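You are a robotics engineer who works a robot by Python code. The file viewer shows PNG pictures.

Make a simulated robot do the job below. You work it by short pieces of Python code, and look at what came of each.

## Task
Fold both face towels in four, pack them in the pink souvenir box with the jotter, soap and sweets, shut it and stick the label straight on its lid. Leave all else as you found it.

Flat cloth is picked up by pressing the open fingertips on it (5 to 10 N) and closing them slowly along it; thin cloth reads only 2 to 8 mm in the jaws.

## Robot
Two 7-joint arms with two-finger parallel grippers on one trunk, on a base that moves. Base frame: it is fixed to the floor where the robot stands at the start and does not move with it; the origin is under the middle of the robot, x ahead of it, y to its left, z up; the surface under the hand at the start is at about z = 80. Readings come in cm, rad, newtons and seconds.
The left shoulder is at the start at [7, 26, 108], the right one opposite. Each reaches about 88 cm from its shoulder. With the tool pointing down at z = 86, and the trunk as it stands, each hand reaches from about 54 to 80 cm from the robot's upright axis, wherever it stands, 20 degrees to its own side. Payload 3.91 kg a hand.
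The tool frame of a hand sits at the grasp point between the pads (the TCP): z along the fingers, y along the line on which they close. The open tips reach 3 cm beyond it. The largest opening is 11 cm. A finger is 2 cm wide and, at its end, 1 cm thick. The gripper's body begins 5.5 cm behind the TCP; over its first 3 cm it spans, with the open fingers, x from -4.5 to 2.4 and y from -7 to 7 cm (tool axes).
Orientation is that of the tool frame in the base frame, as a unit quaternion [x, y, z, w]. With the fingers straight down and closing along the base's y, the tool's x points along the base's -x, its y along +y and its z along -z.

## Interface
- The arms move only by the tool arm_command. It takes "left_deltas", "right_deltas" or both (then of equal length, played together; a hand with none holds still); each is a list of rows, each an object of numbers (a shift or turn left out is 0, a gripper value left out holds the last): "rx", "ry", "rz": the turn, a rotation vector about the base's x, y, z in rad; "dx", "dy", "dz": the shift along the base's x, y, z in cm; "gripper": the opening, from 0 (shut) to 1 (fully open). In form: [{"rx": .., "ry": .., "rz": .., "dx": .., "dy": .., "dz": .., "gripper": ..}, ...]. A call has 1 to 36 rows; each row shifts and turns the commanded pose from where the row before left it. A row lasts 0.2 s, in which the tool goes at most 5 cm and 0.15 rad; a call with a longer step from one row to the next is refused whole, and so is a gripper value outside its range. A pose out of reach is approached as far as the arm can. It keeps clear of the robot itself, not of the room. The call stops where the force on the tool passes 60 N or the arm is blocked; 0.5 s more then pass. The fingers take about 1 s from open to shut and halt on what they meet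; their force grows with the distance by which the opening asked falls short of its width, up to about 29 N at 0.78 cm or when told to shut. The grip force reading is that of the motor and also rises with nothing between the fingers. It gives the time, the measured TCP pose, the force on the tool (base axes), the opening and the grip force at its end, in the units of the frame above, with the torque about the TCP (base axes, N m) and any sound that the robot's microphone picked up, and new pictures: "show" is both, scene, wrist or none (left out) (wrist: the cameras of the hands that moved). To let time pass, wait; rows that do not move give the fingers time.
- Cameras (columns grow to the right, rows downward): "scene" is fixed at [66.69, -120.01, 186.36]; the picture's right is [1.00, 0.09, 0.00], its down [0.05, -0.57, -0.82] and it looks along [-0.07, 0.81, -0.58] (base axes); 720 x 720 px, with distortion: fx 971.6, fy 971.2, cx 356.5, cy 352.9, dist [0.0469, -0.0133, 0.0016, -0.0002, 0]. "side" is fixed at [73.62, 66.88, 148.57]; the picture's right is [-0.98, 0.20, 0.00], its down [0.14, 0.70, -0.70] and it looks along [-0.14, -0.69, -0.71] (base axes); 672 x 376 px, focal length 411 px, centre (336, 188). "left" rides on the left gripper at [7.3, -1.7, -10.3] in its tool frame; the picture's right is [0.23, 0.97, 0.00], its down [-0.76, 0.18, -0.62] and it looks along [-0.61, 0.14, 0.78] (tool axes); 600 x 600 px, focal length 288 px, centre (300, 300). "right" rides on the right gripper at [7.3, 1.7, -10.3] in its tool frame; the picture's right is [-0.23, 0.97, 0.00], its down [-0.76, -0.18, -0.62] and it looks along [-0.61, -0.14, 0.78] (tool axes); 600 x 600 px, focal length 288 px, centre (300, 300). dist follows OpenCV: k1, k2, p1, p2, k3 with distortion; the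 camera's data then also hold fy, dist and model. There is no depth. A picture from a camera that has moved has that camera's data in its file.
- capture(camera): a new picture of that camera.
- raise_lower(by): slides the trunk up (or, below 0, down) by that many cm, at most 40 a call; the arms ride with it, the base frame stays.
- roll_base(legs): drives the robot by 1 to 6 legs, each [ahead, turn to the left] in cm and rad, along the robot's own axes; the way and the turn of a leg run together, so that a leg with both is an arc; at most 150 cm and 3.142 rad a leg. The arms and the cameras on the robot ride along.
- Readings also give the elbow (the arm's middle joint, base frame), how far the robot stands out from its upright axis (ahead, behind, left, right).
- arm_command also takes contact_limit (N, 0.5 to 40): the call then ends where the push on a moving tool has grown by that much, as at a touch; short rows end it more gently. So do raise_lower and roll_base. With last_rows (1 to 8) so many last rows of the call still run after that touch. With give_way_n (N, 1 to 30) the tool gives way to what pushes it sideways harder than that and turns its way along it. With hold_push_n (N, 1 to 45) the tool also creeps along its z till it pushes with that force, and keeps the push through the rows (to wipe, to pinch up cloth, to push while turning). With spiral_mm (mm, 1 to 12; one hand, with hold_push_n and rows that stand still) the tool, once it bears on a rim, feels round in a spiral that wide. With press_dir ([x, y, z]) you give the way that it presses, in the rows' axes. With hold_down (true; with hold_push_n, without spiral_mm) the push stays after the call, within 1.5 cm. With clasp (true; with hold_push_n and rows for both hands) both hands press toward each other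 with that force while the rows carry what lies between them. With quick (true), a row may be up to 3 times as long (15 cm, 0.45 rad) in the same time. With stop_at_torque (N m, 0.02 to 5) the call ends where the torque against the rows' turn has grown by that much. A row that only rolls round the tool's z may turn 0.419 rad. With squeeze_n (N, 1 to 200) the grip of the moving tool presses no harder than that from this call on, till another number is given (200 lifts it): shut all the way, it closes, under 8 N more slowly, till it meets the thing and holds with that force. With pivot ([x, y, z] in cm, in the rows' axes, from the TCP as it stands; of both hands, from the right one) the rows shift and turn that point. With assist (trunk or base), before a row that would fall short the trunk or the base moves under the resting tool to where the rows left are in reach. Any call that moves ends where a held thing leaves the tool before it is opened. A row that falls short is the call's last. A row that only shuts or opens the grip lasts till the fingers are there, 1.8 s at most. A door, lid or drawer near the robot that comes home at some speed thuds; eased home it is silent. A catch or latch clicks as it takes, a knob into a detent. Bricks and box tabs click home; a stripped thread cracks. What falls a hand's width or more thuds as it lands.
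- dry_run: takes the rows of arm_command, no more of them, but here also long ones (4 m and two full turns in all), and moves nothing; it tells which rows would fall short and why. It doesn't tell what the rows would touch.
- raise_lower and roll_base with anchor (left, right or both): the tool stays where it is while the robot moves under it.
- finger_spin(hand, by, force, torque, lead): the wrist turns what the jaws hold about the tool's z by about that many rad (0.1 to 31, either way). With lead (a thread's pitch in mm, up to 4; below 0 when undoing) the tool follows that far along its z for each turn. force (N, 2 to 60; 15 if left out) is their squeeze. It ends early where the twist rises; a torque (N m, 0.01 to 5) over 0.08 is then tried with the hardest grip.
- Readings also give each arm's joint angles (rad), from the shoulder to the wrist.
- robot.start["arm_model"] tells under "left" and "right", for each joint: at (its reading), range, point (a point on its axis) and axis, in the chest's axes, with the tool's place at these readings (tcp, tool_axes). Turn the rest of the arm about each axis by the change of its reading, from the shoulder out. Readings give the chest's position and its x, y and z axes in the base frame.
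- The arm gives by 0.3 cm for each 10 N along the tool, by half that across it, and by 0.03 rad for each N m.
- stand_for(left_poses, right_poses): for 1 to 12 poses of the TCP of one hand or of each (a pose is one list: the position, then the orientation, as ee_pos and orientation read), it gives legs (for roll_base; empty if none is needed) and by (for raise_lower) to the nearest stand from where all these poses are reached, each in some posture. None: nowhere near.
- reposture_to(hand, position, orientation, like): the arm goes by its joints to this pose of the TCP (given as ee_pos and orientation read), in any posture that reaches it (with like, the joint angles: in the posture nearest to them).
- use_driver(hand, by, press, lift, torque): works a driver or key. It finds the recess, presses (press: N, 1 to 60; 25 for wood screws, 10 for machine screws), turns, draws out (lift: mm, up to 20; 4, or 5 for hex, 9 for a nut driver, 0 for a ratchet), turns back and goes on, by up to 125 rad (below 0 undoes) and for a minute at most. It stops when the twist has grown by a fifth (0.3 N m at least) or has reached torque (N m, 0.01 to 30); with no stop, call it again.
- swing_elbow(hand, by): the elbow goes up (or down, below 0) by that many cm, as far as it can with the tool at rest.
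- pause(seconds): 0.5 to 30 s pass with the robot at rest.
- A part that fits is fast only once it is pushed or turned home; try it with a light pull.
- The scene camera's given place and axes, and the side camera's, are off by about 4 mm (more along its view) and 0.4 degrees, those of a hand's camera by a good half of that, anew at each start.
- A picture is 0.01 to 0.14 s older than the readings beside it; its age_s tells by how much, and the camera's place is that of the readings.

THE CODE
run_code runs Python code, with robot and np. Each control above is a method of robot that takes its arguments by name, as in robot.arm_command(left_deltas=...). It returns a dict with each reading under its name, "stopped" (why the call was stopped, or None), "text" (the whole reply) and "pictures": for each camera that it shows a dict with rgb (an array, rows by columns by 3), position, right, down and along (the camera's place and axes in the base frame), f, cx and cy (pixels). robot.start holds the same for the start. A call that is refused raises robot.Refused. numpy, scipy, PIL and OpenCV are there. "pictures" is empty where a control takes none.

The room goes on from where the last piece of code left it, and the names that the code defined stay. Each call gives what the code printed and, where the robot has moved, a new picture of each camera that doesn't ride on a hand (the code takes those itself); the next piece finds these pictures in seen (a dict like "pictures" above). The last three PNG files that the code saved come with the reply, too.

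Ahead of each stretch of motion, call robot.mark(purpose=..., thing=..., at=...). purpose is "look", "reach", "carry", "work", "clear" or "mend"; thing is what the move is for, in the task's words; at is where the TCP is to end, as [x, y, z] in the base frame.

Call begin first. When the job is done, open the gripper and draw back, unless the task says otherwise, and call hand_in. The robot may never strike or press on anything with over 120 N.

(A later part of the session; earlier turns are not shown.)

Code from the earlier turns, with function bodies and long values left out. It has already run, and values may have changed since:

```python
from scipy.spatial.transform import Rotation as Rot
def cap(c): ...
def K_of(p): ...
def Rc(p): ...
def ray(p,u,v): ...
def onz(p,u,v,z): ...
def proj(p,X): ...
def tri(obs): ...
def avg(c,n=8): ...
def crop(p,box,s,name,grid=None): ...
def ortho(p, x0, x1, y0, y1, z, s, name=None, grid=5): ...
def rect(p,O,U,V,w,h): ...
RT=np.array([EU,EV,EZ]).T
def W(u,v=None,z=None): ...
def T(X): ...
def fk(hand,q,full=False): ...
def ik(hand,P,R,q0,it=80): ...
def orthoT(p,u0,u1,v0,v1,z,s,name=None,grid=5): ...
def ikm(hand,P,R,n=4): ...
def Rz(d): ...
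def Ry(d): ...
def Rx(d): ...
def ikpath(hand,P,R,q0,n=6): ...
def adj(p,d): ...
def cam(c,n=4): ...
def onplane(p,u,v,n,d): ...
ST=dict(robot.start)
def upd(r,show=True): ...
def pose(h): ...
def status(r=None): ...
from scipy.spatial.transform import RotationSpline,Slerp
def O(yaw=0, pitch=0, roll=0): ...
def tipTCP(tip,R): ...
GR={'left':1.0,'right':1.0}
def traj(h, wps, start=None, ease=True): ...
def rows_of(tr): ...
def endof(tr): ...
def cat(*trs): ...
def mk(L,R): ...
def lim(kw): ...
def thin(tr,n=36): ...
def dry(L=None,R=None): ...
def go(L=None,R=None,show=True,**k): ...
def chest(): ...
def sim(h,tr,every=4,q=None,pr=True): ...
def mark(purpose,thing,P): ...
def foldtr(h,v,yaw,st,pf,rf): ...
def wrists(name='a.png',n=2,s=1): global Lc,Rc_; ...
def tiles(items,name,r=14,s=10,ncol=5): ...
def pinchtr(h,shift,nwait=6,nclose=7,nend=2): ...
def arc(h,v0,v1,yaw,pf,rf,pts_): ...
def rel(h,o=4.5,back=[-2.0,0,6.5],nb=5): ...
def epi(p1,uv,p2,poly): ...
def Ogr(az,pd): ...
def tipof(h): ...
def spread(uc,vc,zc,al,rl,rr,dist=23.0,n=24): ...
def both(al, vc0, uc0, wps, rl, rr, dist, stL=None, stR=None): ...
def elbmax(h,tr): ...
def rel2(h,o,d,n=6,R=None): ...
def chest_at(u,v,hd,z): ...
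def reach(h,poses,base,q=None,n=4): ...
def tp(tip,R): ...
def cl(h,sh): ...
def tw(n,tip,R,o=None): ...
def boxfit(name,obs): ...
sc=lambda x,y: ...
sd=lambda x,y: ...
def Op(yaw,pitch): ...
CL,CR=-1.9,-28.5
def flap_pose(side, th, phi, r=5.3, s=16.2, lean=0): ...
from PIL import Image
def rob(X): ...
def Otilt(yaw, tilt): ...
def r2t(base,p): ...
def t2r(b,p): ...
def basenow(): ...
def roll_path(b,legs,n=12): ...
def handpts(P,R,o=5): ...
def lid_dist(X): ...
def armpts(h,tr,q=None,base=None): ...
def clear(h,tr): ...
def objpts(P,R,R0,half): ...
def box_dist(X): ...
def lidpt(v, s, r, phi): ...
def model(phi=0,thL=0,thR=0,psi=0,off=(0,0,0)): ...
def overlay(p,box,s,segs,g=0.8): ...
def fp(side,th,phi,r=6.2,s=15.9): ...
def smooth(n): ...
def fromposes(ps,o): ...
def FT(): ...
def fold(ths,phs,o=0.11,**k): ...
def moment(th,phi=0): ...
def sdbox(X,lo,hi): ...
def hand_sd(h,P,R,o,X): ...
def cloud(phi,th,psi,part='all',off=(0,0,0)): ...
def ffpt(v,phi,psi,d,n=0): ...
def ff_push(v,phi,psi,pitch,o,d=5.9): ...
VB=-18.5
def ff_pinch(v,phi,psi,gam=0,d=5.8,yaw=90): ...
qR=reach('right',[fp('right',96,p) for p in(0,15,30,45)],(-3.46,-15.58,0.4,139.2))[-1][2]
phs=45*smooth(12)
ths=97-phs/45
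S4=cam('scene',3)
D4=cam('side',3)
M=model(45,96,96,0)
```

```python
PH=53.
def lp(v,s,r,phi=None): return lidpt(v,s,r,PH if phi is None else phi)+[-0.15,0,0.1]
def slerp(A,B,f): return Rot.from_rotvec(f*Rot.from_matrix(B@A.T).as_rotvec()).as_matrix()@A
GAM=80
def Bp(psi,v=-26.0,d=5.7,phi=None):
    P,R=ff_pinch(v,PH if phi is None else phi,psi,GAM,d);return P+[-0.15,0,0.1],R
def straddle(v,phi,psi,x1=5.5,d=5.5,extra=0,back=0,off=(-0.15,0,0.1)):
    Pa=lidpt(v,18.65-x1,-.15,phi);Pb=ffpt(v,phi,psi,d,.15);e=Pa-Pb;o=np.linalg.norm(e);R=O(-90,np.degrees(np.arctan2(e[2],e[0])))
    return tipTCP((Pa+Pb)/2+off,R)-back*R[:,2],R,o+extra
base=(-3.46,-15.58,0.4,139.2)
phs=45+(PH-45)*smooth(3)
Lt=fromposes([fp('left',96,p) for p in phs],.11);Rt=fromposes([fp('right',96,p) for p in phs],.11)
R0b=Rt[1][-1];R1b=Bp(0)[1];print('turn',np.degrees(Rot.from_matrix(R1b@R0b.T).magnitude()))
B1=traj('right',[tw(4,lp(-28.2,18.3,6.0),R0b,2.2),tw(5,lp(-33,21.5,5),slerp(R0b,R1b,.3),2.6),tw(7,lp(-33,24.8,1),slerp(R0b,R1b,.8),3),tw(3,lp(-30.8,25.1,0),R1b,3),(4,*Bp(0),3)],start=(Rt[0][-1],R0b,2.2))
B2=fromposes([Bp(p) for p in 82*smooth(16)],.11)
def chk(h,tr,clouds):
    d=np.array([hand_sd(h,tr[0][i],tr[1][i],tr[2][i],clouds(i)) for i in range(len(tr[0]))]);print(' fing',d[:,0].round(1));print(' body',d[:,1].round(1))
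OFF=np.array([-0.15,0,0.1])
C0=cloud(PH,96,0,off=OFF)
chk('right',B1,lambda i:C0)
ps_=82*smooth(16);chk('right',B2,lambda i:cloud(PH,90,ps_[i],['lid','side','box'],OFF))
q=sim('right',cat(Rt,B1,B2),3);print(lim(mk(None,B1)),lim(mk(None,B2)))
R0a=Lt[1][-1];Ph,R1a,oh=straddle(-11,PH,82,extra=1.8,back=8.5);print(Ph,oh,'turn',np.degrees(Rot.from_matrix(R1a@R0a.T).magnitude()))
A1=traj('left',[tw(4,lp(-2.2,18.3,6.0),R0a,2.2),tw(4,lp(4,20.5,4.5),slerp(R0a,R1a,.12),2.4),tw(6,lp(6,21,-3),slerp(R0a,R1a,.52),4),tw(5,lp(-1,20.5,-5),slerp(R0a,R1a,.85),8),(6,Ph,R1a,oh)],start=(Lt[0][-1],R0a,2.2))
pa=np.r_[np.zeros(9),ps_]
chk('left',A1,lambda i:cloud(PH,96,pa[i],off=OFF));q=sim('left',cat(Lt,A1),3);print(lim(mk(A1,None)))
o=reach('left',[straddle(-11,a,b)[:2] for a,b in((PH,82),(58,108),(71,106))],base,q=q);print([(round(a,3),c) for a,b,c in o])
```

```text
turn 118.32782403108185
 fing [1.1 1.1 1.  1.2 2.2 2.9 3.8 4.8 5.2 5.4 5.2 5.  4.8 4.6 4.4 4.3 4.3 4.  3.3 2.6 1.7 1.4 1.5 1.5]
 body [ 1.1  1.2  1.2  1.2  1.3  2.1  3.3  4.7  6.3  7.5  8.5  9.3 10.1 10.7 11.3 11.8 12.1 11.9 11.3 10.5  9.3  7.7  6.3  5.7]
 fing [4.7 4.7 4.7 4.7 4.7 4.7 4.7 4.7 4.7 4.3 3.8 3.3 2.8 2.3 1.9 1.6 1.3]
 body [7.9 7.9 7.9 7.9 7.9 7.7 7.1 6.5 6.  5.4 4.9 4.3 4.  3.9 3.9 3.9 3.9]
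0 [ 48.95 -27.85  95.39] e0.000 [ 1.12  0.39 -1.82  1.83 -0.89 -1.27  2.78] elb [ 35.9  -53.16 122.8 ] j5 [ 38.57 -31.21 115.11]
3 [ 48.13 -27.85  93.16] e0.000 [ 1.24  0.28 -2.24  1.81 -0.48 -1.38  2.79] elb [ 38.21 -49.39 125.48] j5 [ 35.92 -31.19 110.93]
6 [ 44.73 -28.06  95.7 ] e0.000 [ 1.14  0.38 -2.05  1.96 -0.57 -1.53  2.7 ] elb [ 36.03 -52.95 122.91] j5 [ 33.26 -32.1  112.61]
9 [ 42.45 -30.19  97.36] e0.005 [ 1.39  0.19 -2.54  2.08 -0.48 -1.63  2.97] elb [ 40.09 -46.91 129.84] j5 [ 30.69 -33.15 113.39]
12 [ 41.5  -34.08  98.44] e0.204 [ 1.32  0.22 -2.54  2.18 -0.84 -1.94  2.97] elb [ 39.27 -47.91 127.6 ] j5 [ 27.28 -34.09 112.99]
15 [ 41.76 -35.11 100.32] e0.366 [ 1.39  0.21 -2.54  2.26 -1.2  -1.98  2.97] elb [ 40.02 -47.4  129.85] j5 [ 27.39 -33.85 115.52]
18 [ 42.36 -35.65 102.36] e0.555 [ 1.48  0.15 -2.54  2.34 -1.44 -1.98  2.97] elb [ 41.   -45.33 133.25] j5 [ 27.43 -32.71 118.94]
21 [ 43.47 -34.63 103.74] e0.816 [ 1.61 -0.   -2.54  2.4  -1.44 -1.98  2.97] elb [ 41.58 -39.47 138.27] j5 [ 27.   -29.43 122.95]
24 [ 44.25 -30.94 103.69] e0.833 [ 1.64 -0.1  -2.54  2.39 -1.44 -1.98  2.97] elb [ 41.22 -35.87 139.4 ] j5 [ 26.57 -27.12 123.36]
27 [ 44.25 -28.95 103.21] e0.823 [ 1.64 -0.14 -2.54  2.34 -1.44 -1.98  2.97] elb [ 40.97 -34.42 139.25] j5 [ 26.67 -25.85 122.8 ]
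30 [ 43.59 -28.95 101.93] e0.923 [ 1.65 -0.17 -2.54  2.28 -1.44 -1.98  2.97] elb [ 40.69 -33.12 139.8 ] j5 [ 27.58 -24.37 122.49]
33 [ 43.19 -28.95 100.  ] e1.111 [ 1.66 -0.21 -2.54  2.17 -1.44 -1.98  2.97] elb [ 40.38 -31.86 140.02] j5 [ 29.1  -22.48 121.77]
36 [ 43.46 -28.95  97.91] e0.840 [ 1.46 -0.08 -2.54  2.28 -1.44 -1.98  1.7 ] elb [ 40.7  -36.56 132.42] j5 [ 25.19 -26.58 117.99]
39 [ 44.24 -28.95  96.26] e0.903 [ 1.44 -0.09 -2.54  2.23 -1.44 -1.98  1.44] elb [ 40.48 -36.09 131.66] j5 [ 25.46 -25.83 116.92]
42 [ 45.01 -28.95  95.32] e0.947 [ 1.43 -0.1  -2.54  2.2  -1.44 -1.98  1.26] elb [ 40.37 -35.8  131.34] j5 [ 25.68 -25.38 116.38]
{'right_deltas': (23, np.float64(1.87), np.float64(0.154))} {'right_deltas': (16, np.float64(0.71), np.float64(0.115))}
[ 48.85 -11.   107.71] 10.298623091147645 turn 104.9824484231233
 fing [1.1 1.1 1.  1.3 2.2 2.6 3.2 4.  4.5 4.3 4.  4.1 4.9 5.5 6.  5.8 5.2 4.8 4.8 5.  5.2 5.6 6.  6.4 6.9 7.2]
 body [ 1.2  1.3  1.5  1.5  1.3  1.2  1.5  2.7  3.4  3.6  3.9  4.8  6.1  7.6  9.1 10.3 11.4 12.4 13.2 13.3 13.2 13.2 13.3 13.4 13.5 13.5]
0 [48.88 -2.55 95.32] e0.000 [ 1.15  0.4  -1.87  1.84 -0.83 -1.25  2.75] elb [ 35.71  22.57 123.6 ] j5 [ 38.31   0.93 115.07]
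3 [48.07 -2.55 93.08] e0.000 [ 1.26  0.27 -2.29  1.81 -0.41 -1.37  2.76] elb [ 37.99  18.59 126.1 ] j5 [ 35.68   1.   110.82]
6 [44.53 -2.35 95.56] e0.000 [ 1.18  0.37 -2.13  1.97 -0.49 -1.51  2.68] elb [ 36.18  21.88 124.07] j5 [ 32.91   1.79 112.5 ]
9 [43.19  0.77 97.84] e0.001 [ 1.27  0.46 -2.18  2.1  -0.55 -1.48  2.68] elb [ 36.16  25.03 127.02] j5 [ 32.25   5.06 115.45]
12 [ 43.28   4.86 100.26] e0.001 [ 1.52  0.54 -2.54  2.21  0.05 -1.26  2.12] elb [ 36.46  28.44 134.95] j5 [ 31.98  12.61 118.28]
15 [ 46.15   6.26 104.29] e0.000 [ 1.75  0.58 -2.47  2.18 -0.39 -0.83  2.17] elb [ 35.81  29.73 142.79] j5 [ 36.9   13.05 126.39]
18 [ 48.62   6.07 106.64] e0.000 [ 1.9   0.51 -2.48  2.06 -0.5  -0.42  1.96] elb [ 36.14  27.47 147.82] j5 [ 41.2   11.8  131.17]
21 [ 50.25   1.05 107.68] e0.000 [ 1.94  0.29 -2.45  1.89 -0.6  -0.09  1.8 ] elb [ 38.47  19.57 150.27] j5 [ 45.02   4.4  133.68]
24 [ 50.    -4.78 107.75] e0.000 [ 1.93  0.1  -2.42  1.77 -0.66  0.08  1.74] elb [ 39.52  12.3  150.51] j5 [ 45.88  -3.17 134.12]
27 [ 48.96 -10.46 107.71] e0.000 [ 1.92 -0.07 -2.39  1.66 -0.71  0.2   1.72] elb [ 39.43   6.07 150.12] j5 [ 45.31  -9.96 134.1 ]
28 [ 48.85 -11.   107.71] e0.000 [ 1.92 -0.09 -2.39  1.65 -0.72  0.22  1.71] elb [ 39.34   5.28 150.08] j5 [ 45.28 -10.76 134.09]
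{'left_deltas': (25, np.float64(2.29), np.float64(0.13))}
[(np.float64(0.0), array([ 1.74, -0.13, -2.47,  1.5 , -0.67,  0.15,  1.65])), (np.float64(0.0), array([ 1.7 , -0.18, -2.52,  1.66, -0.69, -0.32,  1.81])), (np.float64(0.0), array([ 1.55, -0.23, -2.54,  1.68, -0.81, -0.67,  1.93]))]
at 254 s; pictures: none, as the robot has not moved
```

```python
def ikT(h,P,R,q):
    c,A=chest();return ik(h,A.T@(W(P)-c),A.T@RT@R,q,100)
def fkT(h,q):
    c,A=chest();p,r=fk(h,q);return T(A@p+c),RT.T@A@r
qa=sim('right',cat(Rt,traj('right',[tw(4,lp(-28.2,18.3,6.0),R0b,2.2)],start=(Rt[0][-1],R0b,2.2))),pr=False)
qb,e=ikT('right',*tp(lp(-30.8,25.1,0),R1b),np.array([1.44,0.68,-2.45,1.79,0.66,0.21,0.4]));print(qa,qb,e)
Rj=lambda f:fkT('right',qa+(qb-qa)*f)[1]
for f in np.linspace(0,1,7):
    P,R=fkT('right',qa+(qb-qa)*f);print(round(f,2),P+3*R[:,2],R[:,2],R[:,0])
B1=traj('right',[tw(4,lp(-28.2,18.3,6.0),R0b,2.2),tw(4,lp(-32.3,21,5.2),Rj(.2),2.5),tw(4,lp(-33.5,23,3.5),Rj(.45),2.8),tw(4,lp(-33,24.5,1.5),Rj(.72),3),tw(4,lp(-30.8,25.1,0),R1b,3),(4,*Bp(0),3)],start=(Rt[0][-1],R0b,2.2))
chk('right',B1,lambda i:C0);q=sim('right',cat(Rt,B1,B2),3);print(lim(mk(None,B1)))
dry(None,cat(Rt,B1));dry(None,cat(Rt,B1,B2));dry(cat(Lt,A1))
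```

```text
[ 1.1   0.41 -1.99  2.01 -0.58 -1.57  2.65] [ 1.29  0.78 -2.49  1.6   0.83  0.58  0.29] 2.0597614519865793e-05
0.0 [ 46.07 -28.2   94.72] [ 0.8  0.  -0.6] [-0.6   0.1  -0.79]
0.17 [ 45.14 -28.13  89.71] [ 0.64  0.12 -0.76] [-0.75 -0.11 -0.65]
0.33 [ 45.02 -27.02  87.71] [ 0.51  0.31 -0.8 ] [-0.73 -0.33 -0.6 ]
0.5 [ 45.83 -25.9   88.76] [ 0.43  0.54 -0.72] [-0.53 -0.49 -0.69]
0.67 [ 46.76 -25.8   92.45] [ 0.38  0.75 -0.55] [-0.16 -0.53 -0.83]
0.83 [ 46.58 -27.37  97.86] [ 0.29  0.9  -0.32] [ 0.33 -0.41 -0.85]
1.0 [ 44.25 -30.8  103.61] [ 0.14  0.98 -0.1 ] [ 0.79 -0.17 -0.59]
 fing [1.1 1.1 1.  1.2 2.2 2.8 3.5 3.3 3.3 3.6 3.8 4.  4.1 4.2 4.1 4.  4.  3.8 3.5 3.1 2.6 1.8 1.4 1.5 1.5]
 body [ 1.1  1.2  1.4  1.4  1.3  1.2  1.4  1.9  2.7  3.9  5.1  6.1  7.   8.1  9.1 10.  10.7 11.1 11.2 11.  10.5  9.4  7.8  6.3  5.7]
0 [ 48.95 -27.85  95.39] e0.000 [ 1.12  0.39 -1.82  1.83 -0.89 -1.27  2.78] elb [ 35.9  -53.16 122.8 ] j5 [ 38.57 -31.21 115.11]
3 [ 48.13 -27.85  93.16] e0.000 [ 1.24  0.28 -2.24  1.81 -0.48 -1.38  2.79] elb [ 38.21 -49.39 125.48] j5 [ 35.92 -31.19 110.93]
6 [ 44.62 -28.05  95.57] e0.000 [ 1.14  0.38 -2.06  1.96 -0.57 -1.53  2.7 ] elb [ 36.07 -52.84 122.91] j5 [ 33.17 -32.08 112.48]
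9 [ 42.93 -30.19  97.98] e0.001 [ 1.1   0.55 -1.89  2.12 -0.64 -1.42  2.48] elb [ 33.55 -58.61 123.09] j5 [ 32.66 -36.34 115.91]
12 [ 42.53 -33.46  99.99] e0.000 [ 1.05  0.79 -1.66  2.2  -0.65 -1.05  2.06] elb [ 28.76 -66.02 124.51] j5 [ 33.45 -43.63 119.51]
15 [ 42.47 -34.91 101.82] e0.000 [ 1.06  0.96 -1.63  2.17 -0.48 -0.6   1.59] elb [ 24.89 -70.76 127.32] j5 [ 33.85 -50.15 120.73]
18 [ 42.66 -35.37 103.22] e0.000 [ 0.95  1.08 -1.61  2.06 -0.17 -0.16  0.94] elb [ 20.68 -73.3  127.07] j5 [ 32.5  -55.55 117.4 ]
21 [ 43.27 -34.89 103.79] e0.000 [ 0.88  1.04 -1.63  1.83  0.04  0.38  0.29] elb [ 20.69 -72.46 125.07] j5 [ 33.85 -58.02 112.16]
24 [ 44.04 -32.66 103.85] e0.000 [ 0.89  0.92 -1.67  1.66  0.1   0.66 -0.03] elb [ 23.4  -69.82 123.2 ] j5 [ 36.91 -56.57 109.41]
27 [ 44.44 -28.95 103.47] e0.000 [ 0.89  0.85 -1.67  1.66  0.1   0.59 -0.03] elb [ 24.91 -67.9  121.93] j5 [ 37.63 -53.28 108.78]
30 [ 43.81 -28.95 102.44] e0.001 [ 0.86  0.84 -1.69  1.64  0.17  0.6  -0.23] elb [ 24.52 -67.66 121.11] j5 [ 36.49 -53.23 107.08]
33 [ 43.26 -28.95 100.69] e0.000 [ 0.82  0.81 -1.73  1.58  0.29  0.65 -0.51] elb [ 24.25 -66.79 119.63] j5 [ 35.32 -53.03 104.25]
36 [ 43.29 -28.95  98.58] e0.000 [ 0.78  0.75 -1.76  1.45  0.41  0.75 -0.8 ] elb [ 24.34 -65.06 117.68] j5 [ 34.83 -52.63 100.83]
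39 [ 43.95 -28.95  96.73] e0.000 [ 0.74  0.67 -1.77  1.29  0.54  0.86 -1.03] elb [ 24.67 -62.73 115.68] j5 [ 35.23 -52.08  97.7 ]
42 [ 44.79 -28.95  95.56] e0.001 [ 0.72  0.61 -1.77  1.15  0.62  0.97 -1.17] elb [ 24.95 -60.57 114.14] j5 [ 35.99 -51.56  95.56]
43 [ 45.01 -28.95  95.32] e0.001 [ 0.71  0.59 -1.76  1.11  0.64  0.99 -1.2 ] elb [ 25.   -60.01 113.78] j5 [ 36.22 -51.42  95.1 ]
{'right_deltas': (24, np.float64(1.87), np.float64(0.272))}
{'right_deltas': (27, np.float64(1.87), np.float64(0.272))}
every row is in reach
{'right_deltas': (43, np.float64(1.87), np.float64(0.272))}
every row is in reach
{'left_deltas': (28, np.float64(2.29), np.float64(0.13))}
left hand would fall short: row 12 (row 12: joint 3, 7 at its end (1 is at the shoulder); short by 1.3 cm and 0.105 rad; another posture of the arm reaches the last pose; with assist the robot looks for a place from which the rows are in reach)
at 254 s; pictures: scene, side
```

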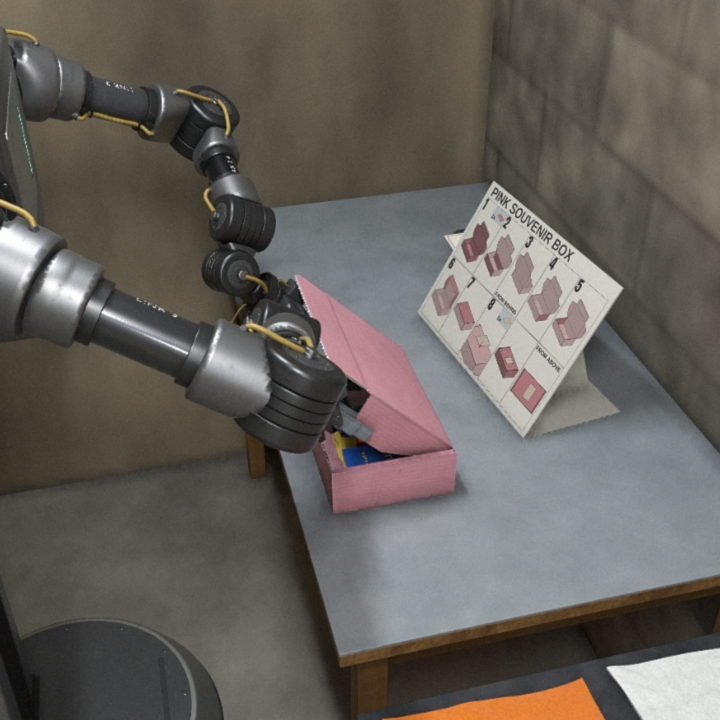

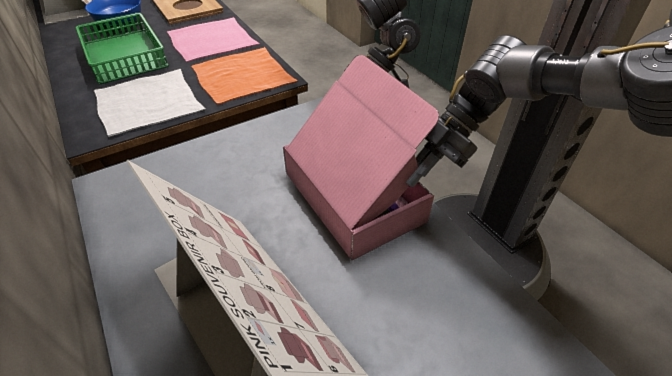

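```python
def retime(tr,rot=0.135,step=3.0,n=None):
    P,R,G=tr;dr=np.array([Rot.from_matrix(b@a.T).magnitude() for a,b in zip(R[:-1],R[1:])]);dp=np.linalg.norm(np.diff(P,axis=0),axis=1)
    c=np.maximum.reduce([dr/rot,dp/step,np.ones_like(dr)]);t=np.r_[0,np.cumsum(c)];n=n or int(np.ceil(t[-1]-1e-6));s=np.linspace(0,t[-1],n+1)
    return np.stack([np.interp(s,t,P[:,i]) for i in range(3)],1),Slerp(t,Rot.from_matrix(R))(np.clip(s,0,t[-1])).as_matrix(),np.interp(s,t,G)
B1=retime(traj('right',[tw(3,lp(-28.2,18.3,6.0),R0b,2.2),tw(3,lp(-32.3,21,5.2),Rj(.2),2.5),tw(4,lp(-33.5,23,3.5),Rj(.45),2.8),tw(4,lp(-33,24.5,1.5),Rj(.72),3),tw(4,lp(-30.5,25.0,0),R1b,3)],start=(Rt[0][-1],R0b,2.2)))
print(lim(mk(None,B1)));chk('right',B1,lambda i:C0);dry(None,cat(Rt,B1))
A1=retime(traj('left',[tw(3,lp(-2.2,18.3,6.0),R0a,2.2),tw(3,lp(3,20,5),O(0,44),2.4),tw(4,lp(6.5,21,0),O(-22,28),3),tw(4,lp(3,21,-4.5),O(-55,14),6),(7,Ph,R1a,oh)],start=(Lt[0][-1],R0a,2.2)))
print(lim(mk(A1,None)));pa=np.r_[np.zeros(7),ps_,82*np.ones(10)]
chk('left',A1,lambda i:cloud(PH,96,pa[i],off=OFF));q=sim('left',cat(Lt,A1),3);dry(cat(Lt,A1))
```

```text
{'right_deltas': (23, np.float64(2.34), np.float64(0.131))}
 fing [1.1 1.1 1.  2.1 2.9 3.5 3.2 3.5 3.8 3.9 4.1 4.2 4.1 4.  4.  4.  4.  3.8 3.6 3.3 3.  2.7 2.5 2.4]
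 body [ 1.1  1.3  1.4  1.2  1.2  1.6  2.4  3.6  4.7  5.8  6.7  7.5  8.3  9.1  9.8 10.3 10.8 10.9 10.9 10.8 10.7 10.5 10.3 10.2]
{'right_deltas': (26, np.float64(2.34), np.float64(0.131))}
every row is in reach
{'left_deltas': (22, np.float64(2.64), np.float64(0.133))}
 fing [1.1 1.1 1.  2.1 2.5 3.1 3.3 3.4 3.8 4.5 5.1 5.3 5.1 4.9 4.9 4.7 4.7 5.  5.4 5.8 6.3 6.7 7.1]
 body [ 1.2  1.4  1.5  1.2  1.   1.   2.   1.9  2.3  3.3  4.6  6.1  7.7  9.4 11.  12.3 13.1 13.3 13.4 13.4 13.5 13.5 13.5]
0 [48.88 -2.55 95.32] e0.000 [ 1.15  0.4  -1.87  1.84 -0.83 -1.25  2.75] elb [ 35.71  22.57 123.6 ] j5 [ 38.31   0.93 115.07]
3 [48.07 -2.55 93.08] e0.000 [ 1.26  0.27 -2.29  1.81 -0.41 -1.37  2.76] elb [ 37.99  18.59 126.1 ] j5 [ 35.68   1.   110.82]
6 [43.74 -2.21 96.46] e0.000 [ 1.15  0.4  -2.07  2.01 -0.51 -1.54  2.64] elb [ 35.44  22.99 123.38] j5 [ 32.24   2.21 113.1 ]
9 [43.24  2.81 98.62] e0.000 [ 0.69  0.68 -1.32  2.14 -0.58 -1.43  1.96] elb [ 23.74  32.11 115.71] j5 [ 31.24   9.95 114.96]
12 [ 45.09   6.05 102.33] e0.000 [ 0.1  -0.22  0.21  2.16 -0.75 -1.68  0.18] elb [  9.93   2.94 102.61] j5 [ 29.42   9.6  113.74]
15 [ 47.7    5.72 105.68] e0.001 [ 0.3  -0.28  0.24  2.07 -0.62 -1.98 -0.31] elb [ 16.95   0.66 105.18] j5 [ 35.29   8.07 117.71]
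18 [ 49.51   2.8  107.65] e0.129 [ 0.35  0.   -0.25  1.94  0.09 -1.98 -0.8 ] elb [ 19.12   9.93 104.73] j5 [ 38.04   4.35 117.34]
21 [ 49.24  -3.85 107.69] e0.175 [ 0.39 -0.07 -0.36  1.83  0.09 -1.98 -0.98] elb [ 20.26   6.85 105.45] j5 [ 39.04  -1.04 117.  ]
24 [ 48.88 -10.38 107.71] e0.193 [ 0.45 -0.16 -0.46  1.7   0.09 -1.98 -1.11] elb [ 21.98   3.26 106.96] j5 [ 40.28  -6.93 117.41]
25 [ 48.85 -11.   107.71] e0.199 [ 0.46 -0.17 -0.47  1.68  0.09 -1.98 -1.16] elb [ 22.2    2.81 107.2 ] j5 [ 40.52  -7.58 117.43]
{'left_deltas': (25, np.float64(2.64), np.float64(0.133))}
left hand would fall short: row 13, 14, 15, 16, 17, 18, 19, 20, 21, 22, 23, 24, 25 (row 13: the arm would meet the robot's body; short by 0.4 cm and 0.035 rad; another posture of the arm reaches the last pose; with assist the robot looks for a place from which the rows are in reach)
at 254 s; pictures: scene, side
```

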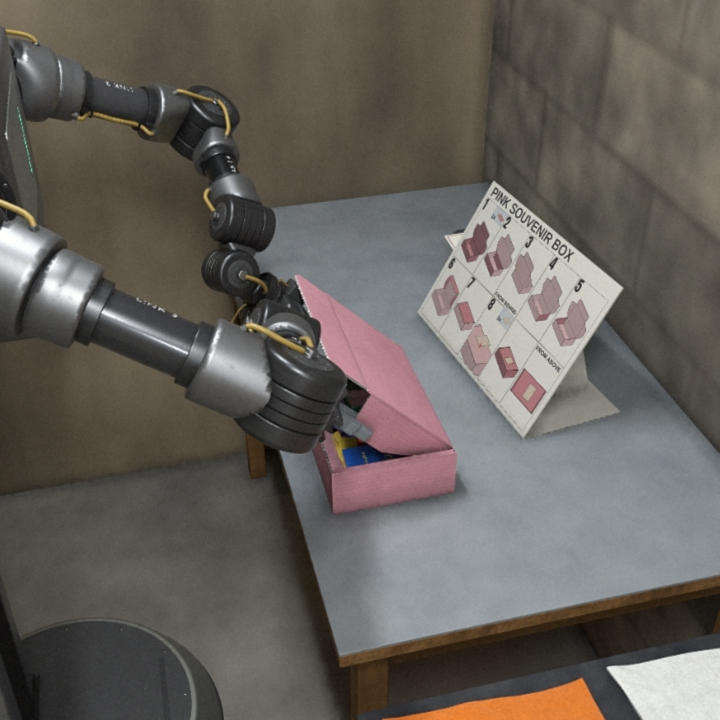

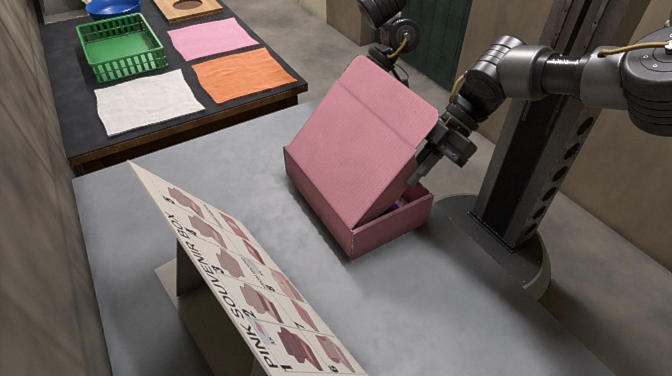

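```python
Mi=np.diag([1,-1,1.]);mir=lambda R:Mi@R@Mi
A1=retime(traj('left',[tw(3,lp(-2.2,18.3,6.0),R0a,2.2),tw(3,lp(2.6,21,5.2),mir(Rj(.2)),2.5),tw(4,lp(4.5,22,0.5),mir(Rj(.4)),3),tw(4,lp(1,21.5,-4.5),slerp(mir(Rj(.4)),R1a,.5),6),(7,Ph,R1a,oh)],start=(Lt[0][-1],R0a,2.2)))
print(lim(mk(A1,None)));pa=np.r_[np.zeros(7),ps_,82*np.ones(10)]
chk('left',A1,lambda i:cloud(PH,96,pa[i],off=OFF));q=sim('left',cat(Lt,A1),3);dry(cat(Lt,A1))
```

```text
{'left_deltas': (22, np.float64(2.39), np.float64(0.132))}
 fing [1.1 1.1 1.  2.1 2.9 3.6 3.5 3.8 3.7 3.7 3.9 3.9 4.1 4.5 4.9 5.1 5.2 5.5 5.8 6.1 6.5 6.8 7.1]
 body [ 1.2  1.4  1.4  1.2  1.2  1.6  2.8  3.9  4.8  6.   7.3  8.4  9.5 10.7 12.  13.  13.6 13.3 13.2 13.3 13.4 13.4 13.5]
0 [48.88 -2.55 95.32] e0.000 [ 1.15  0.4  -1.87  1.84 -0.83 -1.25  2.75] elb [ 35.71  22.57 123.6 ] j5 [ 38.31   0.93 115.07]
3 [48.07 -2.55 93.08] e0.000 [ 1.26  0.27 -2.29  1.81 -0.41 -1.37  2.76] elb [ 37.99  18.59 126.1 ] j5 [ 35.68   1.   110.82]
6 [43.78 -2.21 96.43] e0.000 [ 1.16  0.4  -2.08  2.01 -0.51 -1.54  2.64] elb [ 35.47  22.95 123.42] j5 [ 32.27   2.19 113.08]
9 [42.61  2.6  99.08] e0.000 [ 1.31  0.62 -2.07  2.17 -0.61 -1.16  2.45] elb [ 34.09  30.45 129.61] j5 [ 33.69   9.38 119.42]
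12 [ 43.92   5.27 102.21] e0.000 [ 1.42  0.84 -2.1   2.18 -0.36 -0.77  1.94] elb [ 29.9   36.96 133.72] j5 [ 34.55  17.01 122.38]
15 [ 46.73   4.88 105.58] e0.000 [ 1.61  0.79 -2.1   2.08 -0.56 -0.42  1.86] elb [ 31.74  35.59 138.85] j5 [ 39.47  16.27 128.1 ]
18 [ 49.15   1.52 107.84] e0.000 [ 1.75  0.55 -2.11  1.93 -0.78 -0.16  1.77] elb [ 36.55  28.23 143.64] j5 [ 44.4    8.89 133.04]
21 [ 49.02  -4.69 107.79] e0.000 [ 1.78  0.29 -2.12  1.8  -0.9  -0.03  1.71] elb [ 39.85  18.83 145.25] j5 [ 45.76  -0.87 134.06]
24 [ 48.86 -10.46 107.72] e0.000 [ 1.79  0.05 -2.13  1.64 -0.98  0.1   1.62] elb [ 40.7    9.92 145.84] j5 [ 45.97  -9.74 134.27]
25 [ 48.85 -11.   107.71] e0.001 [ 1.79  0.01 -2.14  1.61 -1.    0.13  1.58] elb [ 40.64   8.6  145.97] j5 [ 45.96 -10.97 134.27]
{'left_deltas': (25, np.float64(2.39), np.float64(0.132))}
every row is in reach
at 254 s; pictures: scene, side
```

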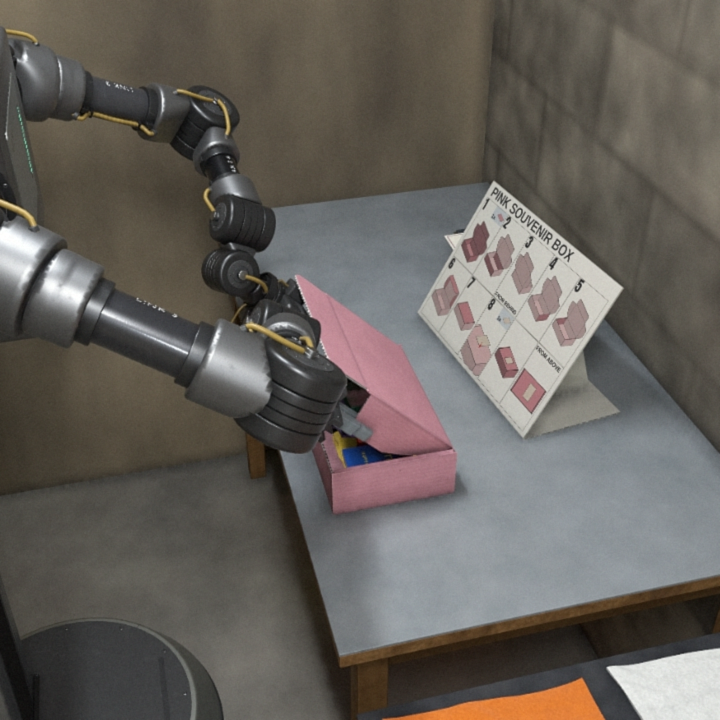

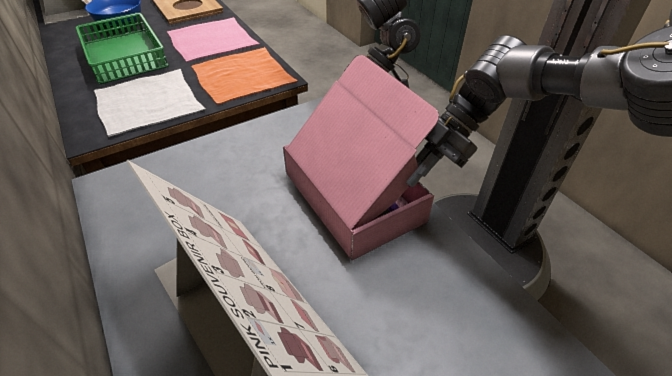

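```python
mark('work','lid of the box',Lt[0][-1])
go(Lt,Rt,show=False);print(ST['stopped']);FT();moment(96,PH)
mark('clear','right side flap of the lid',Rt[0][-1])
r=robot.arm_command(right_deltas=[{'gripper':2.2/11}]);GR['right']=2.2/11;upd(r);FT();moment(96,PH)
wrists('a.png',2)
S4=cam('scene',3);crop(S4,(280,340,480,530),4.5,'b.png')
```

```text
None
left F [0.76 4.29 3.  ] Tq [-0.12 -0.15  0.2 ] open 0.3 grip 10.6
right F [ 0.36 -5.63 -0.2 ] Tq [ 0.26 -0.09 -0.02] open 0.33 grip 11.6
th 96 phi 53.0 flap moments [-0.03 -0.12] lid (+ opens) 0.27
t 255.7 stopped: None
  > right joints allow a turn about the tool's z of: [3.142, -6.283]
left [48.06 -2.47 93.25] z [ 0.8  0.  -0.6] x [-0.59 -0.11 -0.8 ] F [-0.12  2.37  2.3 ] open 0.28 grip 9.2 elbow [ 37.77  19.2  125.8 ] q [ 1.25  0.29 -2.28  1.82 -0.36 -1.38  2.7 ]
right [ 48.04 -27.83  93.28] z [ 0.8  0.  -0.6] x [-0.6   0.11 -0.79] F [ 1.02 -1.31 -0.3 ] open 2.24 grip 0.4 elbow [ 37.99 -50.07 125.2 ] q [ 1.23  0.3  -2.23  1.82 -0.41 -1.39  2.72]
base [ -3.46 -15.58] 0.4 chest z 139.25 out [55.0, 28.0, 42.0, 42.0]
left F [-0.12  2.37  2.3 ] Tq [-0.05 -0.25  0.1 ] open 0.28 grip 9.2
right F [ 1.02 -1.31 -0.3 ] Tq [ 0.04 -0.04  0.07] open 2.24 grip 0.4
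th 96 phi 53.0 flap moments [-0.03 -0.09] lid (+ opens) 0.09
at 256 s; pictures: scene, side, a.png, b.png
```

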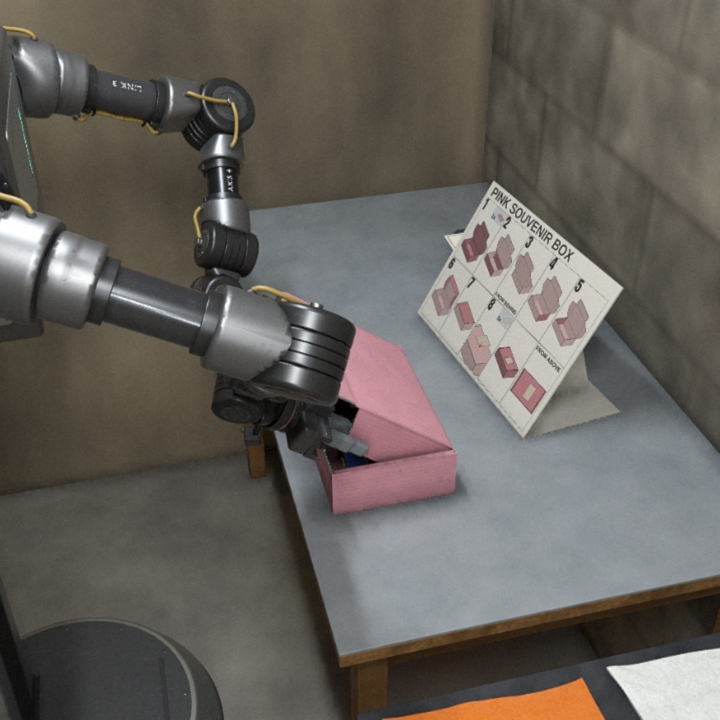

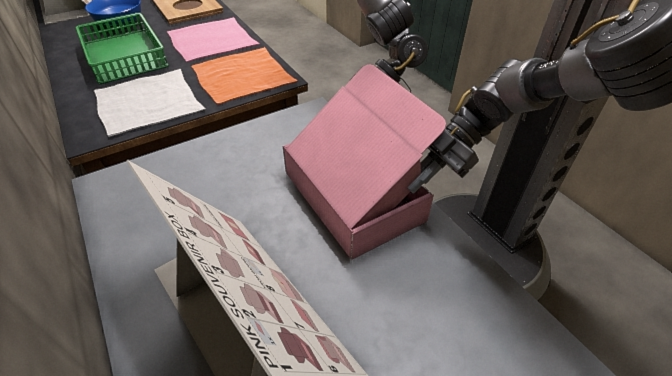

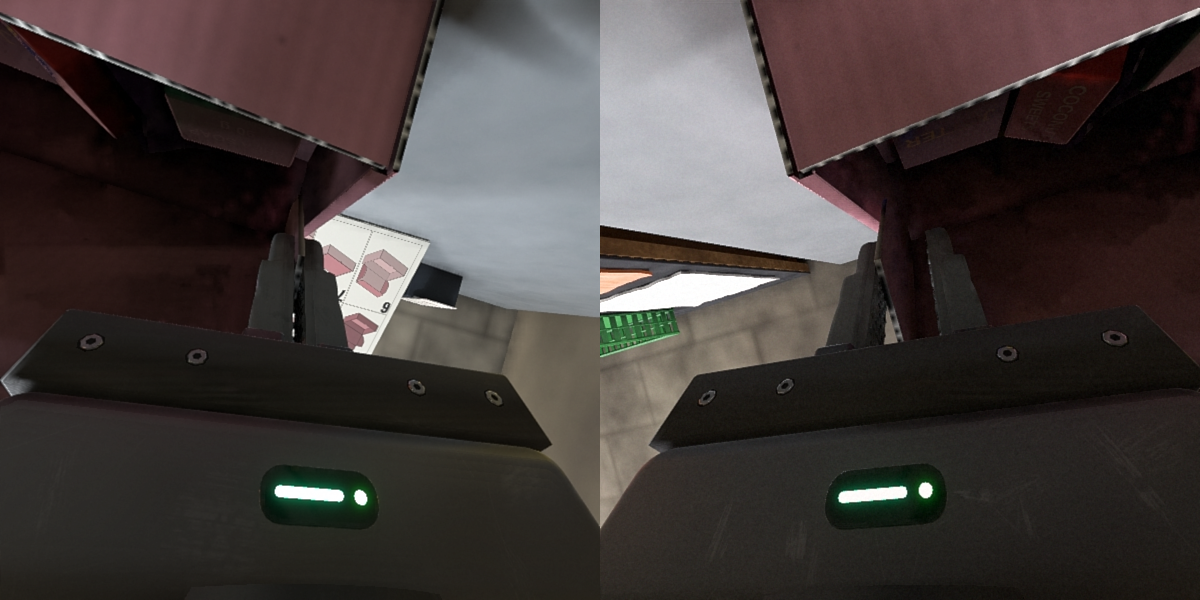

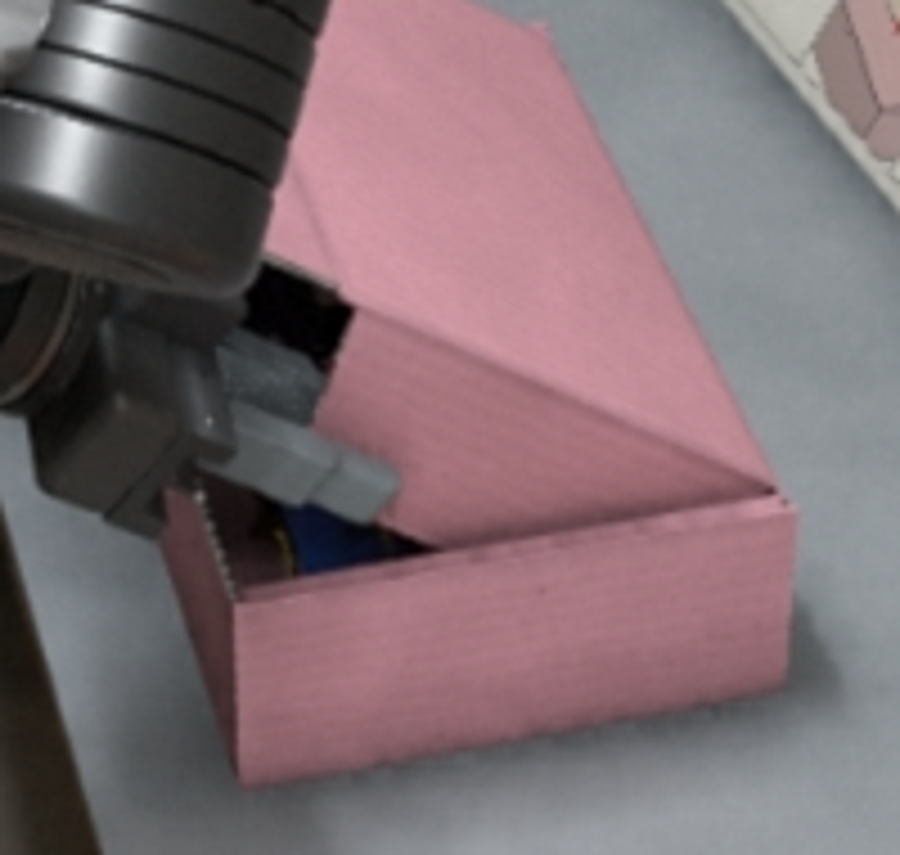

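```python
mark('reach','front flap of the lid',Bp(0)[0])
go(None,B1);FT()
wrists('a.png',2)
S4=cam('scene',3);D4=cam('side',3);M=model(PH,96,90,0,off=OFF)
Image.fromarray(overlay(Rc_,(0,0,600,400),2,M)).save('b.png');Image.fromarray(overlay(D4,(270,50,470,270),4.5,M)).save('c.png')
```

```text
t 261.0 stopped: None
  > right joints allow a turn about the tool's z of: [3.491, -2.967]
left [48.02 -2.6  93.19] z [ 0.8 -0.  -0.6] x [-0.6  -0.1  -0.79] F [-0.64 -0.62  1.6 ] open 0.28 grip 9.8 elbow [ 37.77  19.2  125.8 ] q [ 1.25  0.29 -2.27  1.82 -0.36 -1.37  2.69]
right [ 43.83 -33.53 103.96] z [ 0.14  0.98 -0.1 ] x [ 0.79 -0.17 -0.59] F [ 1.17 -2.11 -0.2 ] open 2.83 grip 0.0 elbow [ 19.38 -69.62 119.  ] q [ 0.6   0.91 -1.14  1.65 -0.33  0.66 -0.23]
base [ -3.46 -15.58] 0.4 chest z 139.24 out [55.0, 28.0, 42.0, 62.0]
left F [-0.64 -0.62  1.6 ] Tq [ 0.02 -0.11 -0.07] open 0.28 grip 9.8
right F [ 1.17 -2.11 -0.2 ] Tq [ 0.08 -0.05  0.18] open 2.83 grip 0.0
at 261 s; pictures: scene, side, a.png, b.png, c.png
```

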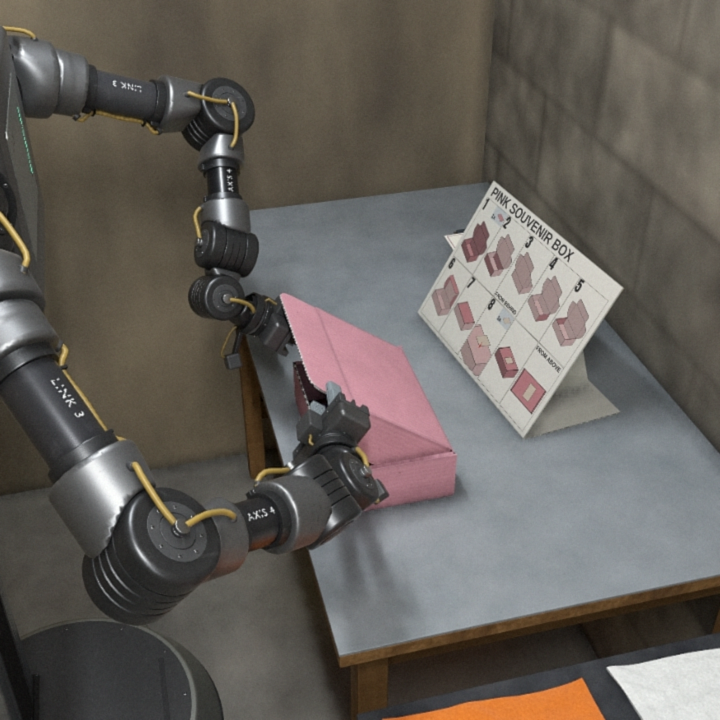

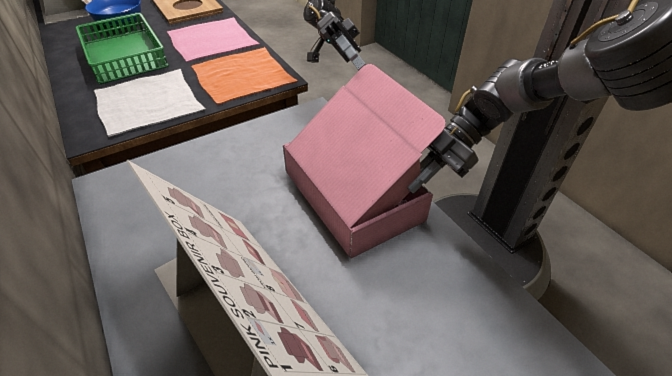

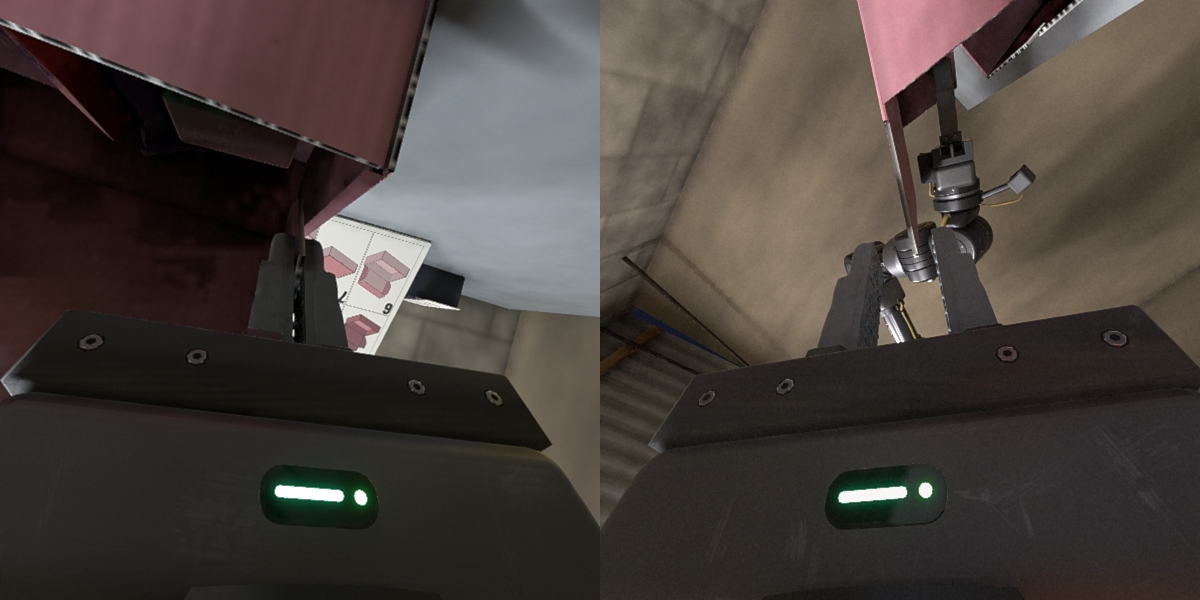

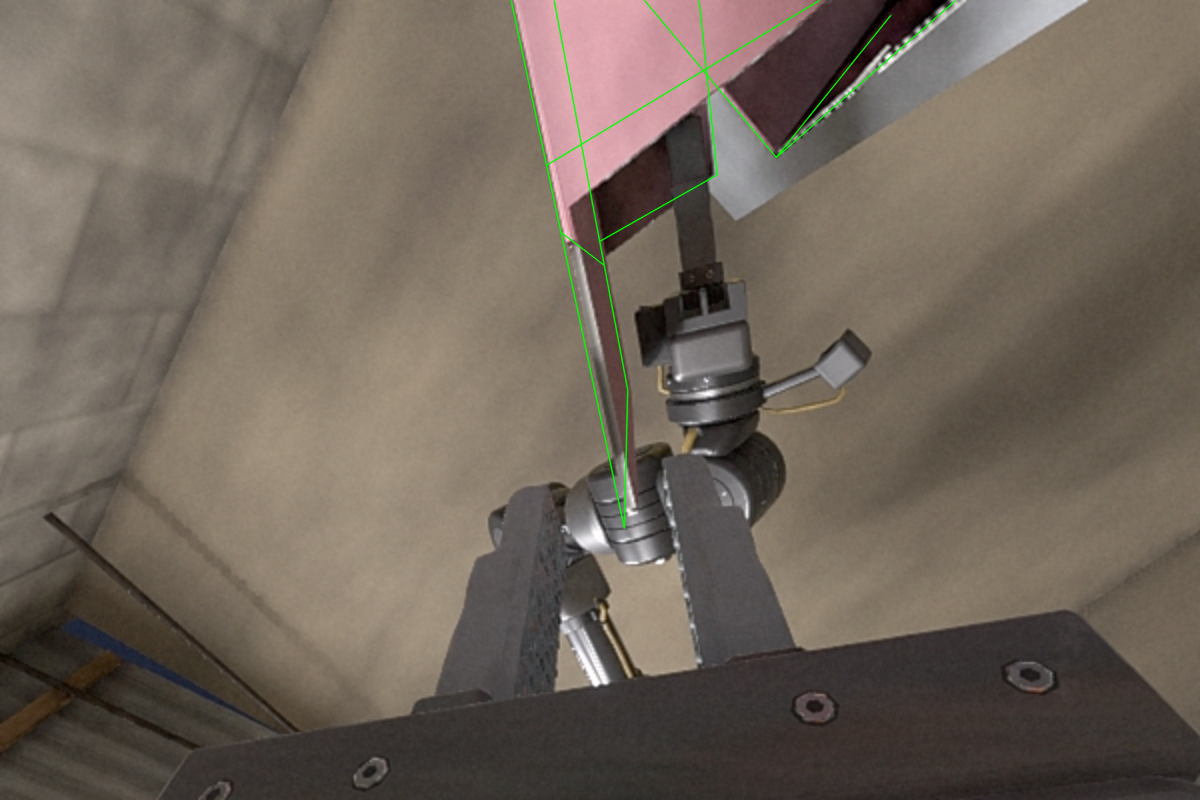

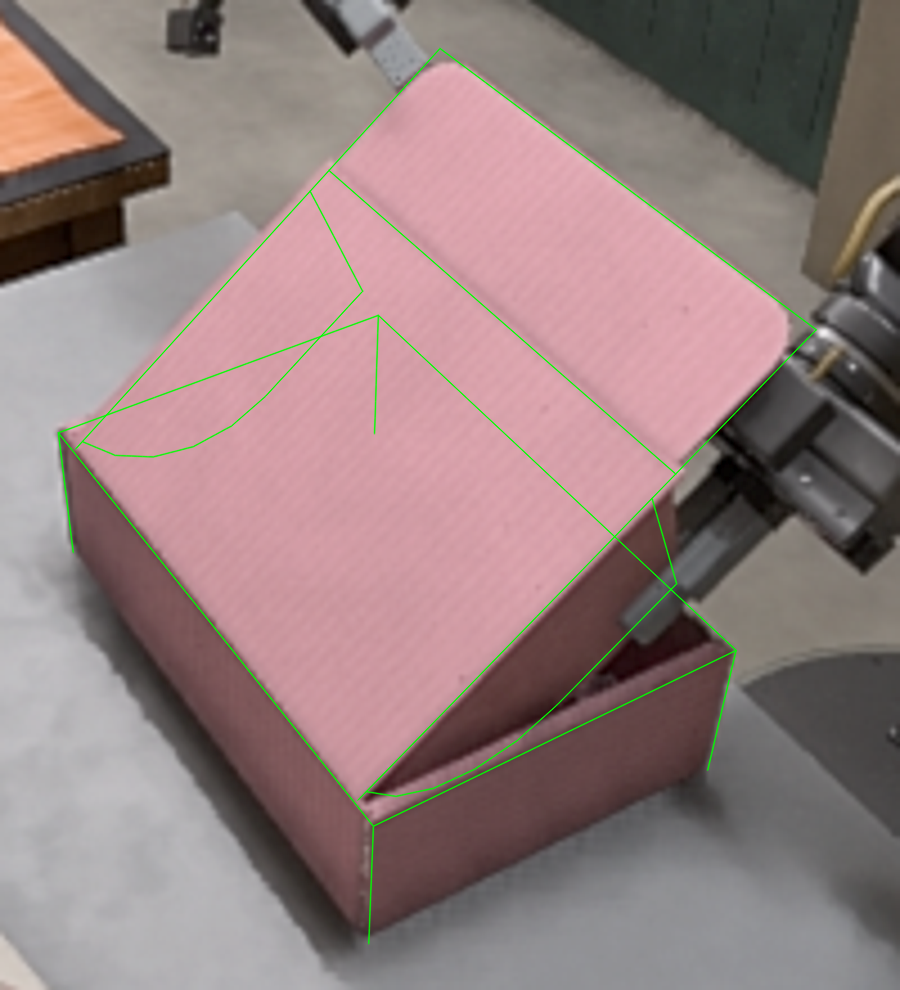

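```python
OFFB=np.array([-0.2,0,-0.05])
def Bp(psi,v=-26.1,d=5.7,phi=None):
    P,R=ff_pinch(v,PH if phi is None else phi,psi,GAM,d);return P+OFFB,R
Bi=traj('right',[(4,*Bp(0),2.4)])
B2=fromposes([Bp(p) for p in 82*smooth(16)],.11)
sim('right',cat(Bi,B2),4);dry(None,cat(Bi,B2))
mark('reach','front flap of the lid',Bi[0][-1])
go(None,Bi,show=False)
r=robot.arm_command(right_deltas=[{'gripper':0.01}],squeeze_n=12);GR['right']=0.01;upd(r);FT()
if 0.2<ST['right_opening']<0.45:
    mark('clear','left side flap of the lid',pose('left')[0])
    r=robot.arm_command(left_deltas=[{'gripper':2.4/11}]);GR['left']=2.4/11;upd(r,False);FT()
wrists('a.png',2)
```

```text
0 [ 43.83 -33.53 103.96] e0.000 [ 0.6   0.91 -1.14  1.65 -0.32  0.66 -0.23] elb [ 19.38 -69.66 119.03] j5 [ 37.28 -57.45 110.15]
4 [ 44.39 -29.05 103.32] e0.000 [ 0.62  0.82 -1.16  1.65 -0.32  0.58 -0.23] elb [ 21.03 -67.21 117.2 ] j5 [ 38.19 -53.45 109.18]
8 [ 43.54 -29.05 101.78] e0.001 [ 0.58  0.81 -1.2   1.62 -0.22  0.61 -0.52] elb [ 20.24 -67.02 116.4 ] j5 [ 36.62 -53.34 106.76]
12 [ 43.15 -29.05  99.14] e0.000 [ 0.56  0.77 -1.28  1.51 -0.09  0.73 -0.95] elb [ 20.22 -65.7  115.  ] j5 [ 35.6  -52.91 102.83]
16 [ 43.9  -29.05  96.58] e0.000 [ 0.58  0.69 -1.37  1.32  0.04  0.91 -1.33] elb [ 21.5  -63.25 113.64] j5 [ 36.19 -52.22  99.11]
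20 [ 44.96 -29.05  95.17] e0.000 [ 0.61  0.62 -1.43  1.17  0.13  1.04 -1.55] elb [ 22.86 -61.01 112.83] j5 [ 37.34 -51.63  97.  ]
{'right_deltas': (20, np.float64(1.57), np.float64(0.115))}
every row is in reach
t 263.7 stopped: None
  > right joints allow a turn about the tool's z of: [3.491, -3.142]
left [48.02 -2.6  93.19] z [ 0.8 -0.  -0.6] x [-0.6  -0.1  -0.79] F [-1.05 -0.59  2.  ] open 0.28 grip 10.2 elbow [ 37.77  19.2  125.8 ] q [ 1.25  0.29 -2.27  1.82 -0.36 -1.37  2.69]
right [ 44.4  -29.09 103.25] z [ 0.14  0.98 -0.1 ] x [ 0.78 -0.17 -0.6 ] F [ 0.91 -2.54 -0.1 ] open 0.23 grip 26.4 elbow [ 21.25 -67.31 117.5 ] q [ 0.63  0.82 -1.19  1.65 -0.3   0.58 -0.21]
base [ -3.46 -15.58] 0.4 chest z 139.27 out [55.0, 28.0, 42.0, 60.0]
left F [-1.05 -0.59  2.  ] Tq [ 0.05 -0.11 -0.05] open 0.28 grip 10.2
right F [ 0.91 -2.54 -0.1 ] Tq [ 0.06 -0.02  0.16] open 0.23 grip 26.4
left F [-0.19 -0.25 -0.1 ] Tq [ 0.   -0.05  0.04] open 2.36 grip 0.1
right F [ 0.48 -1.97  0.8 ] Tq [ 0.03 -0.05  0.1 ] open 0.26 grip 12.2
at 265 s; pictures: scene, side, a.png
```

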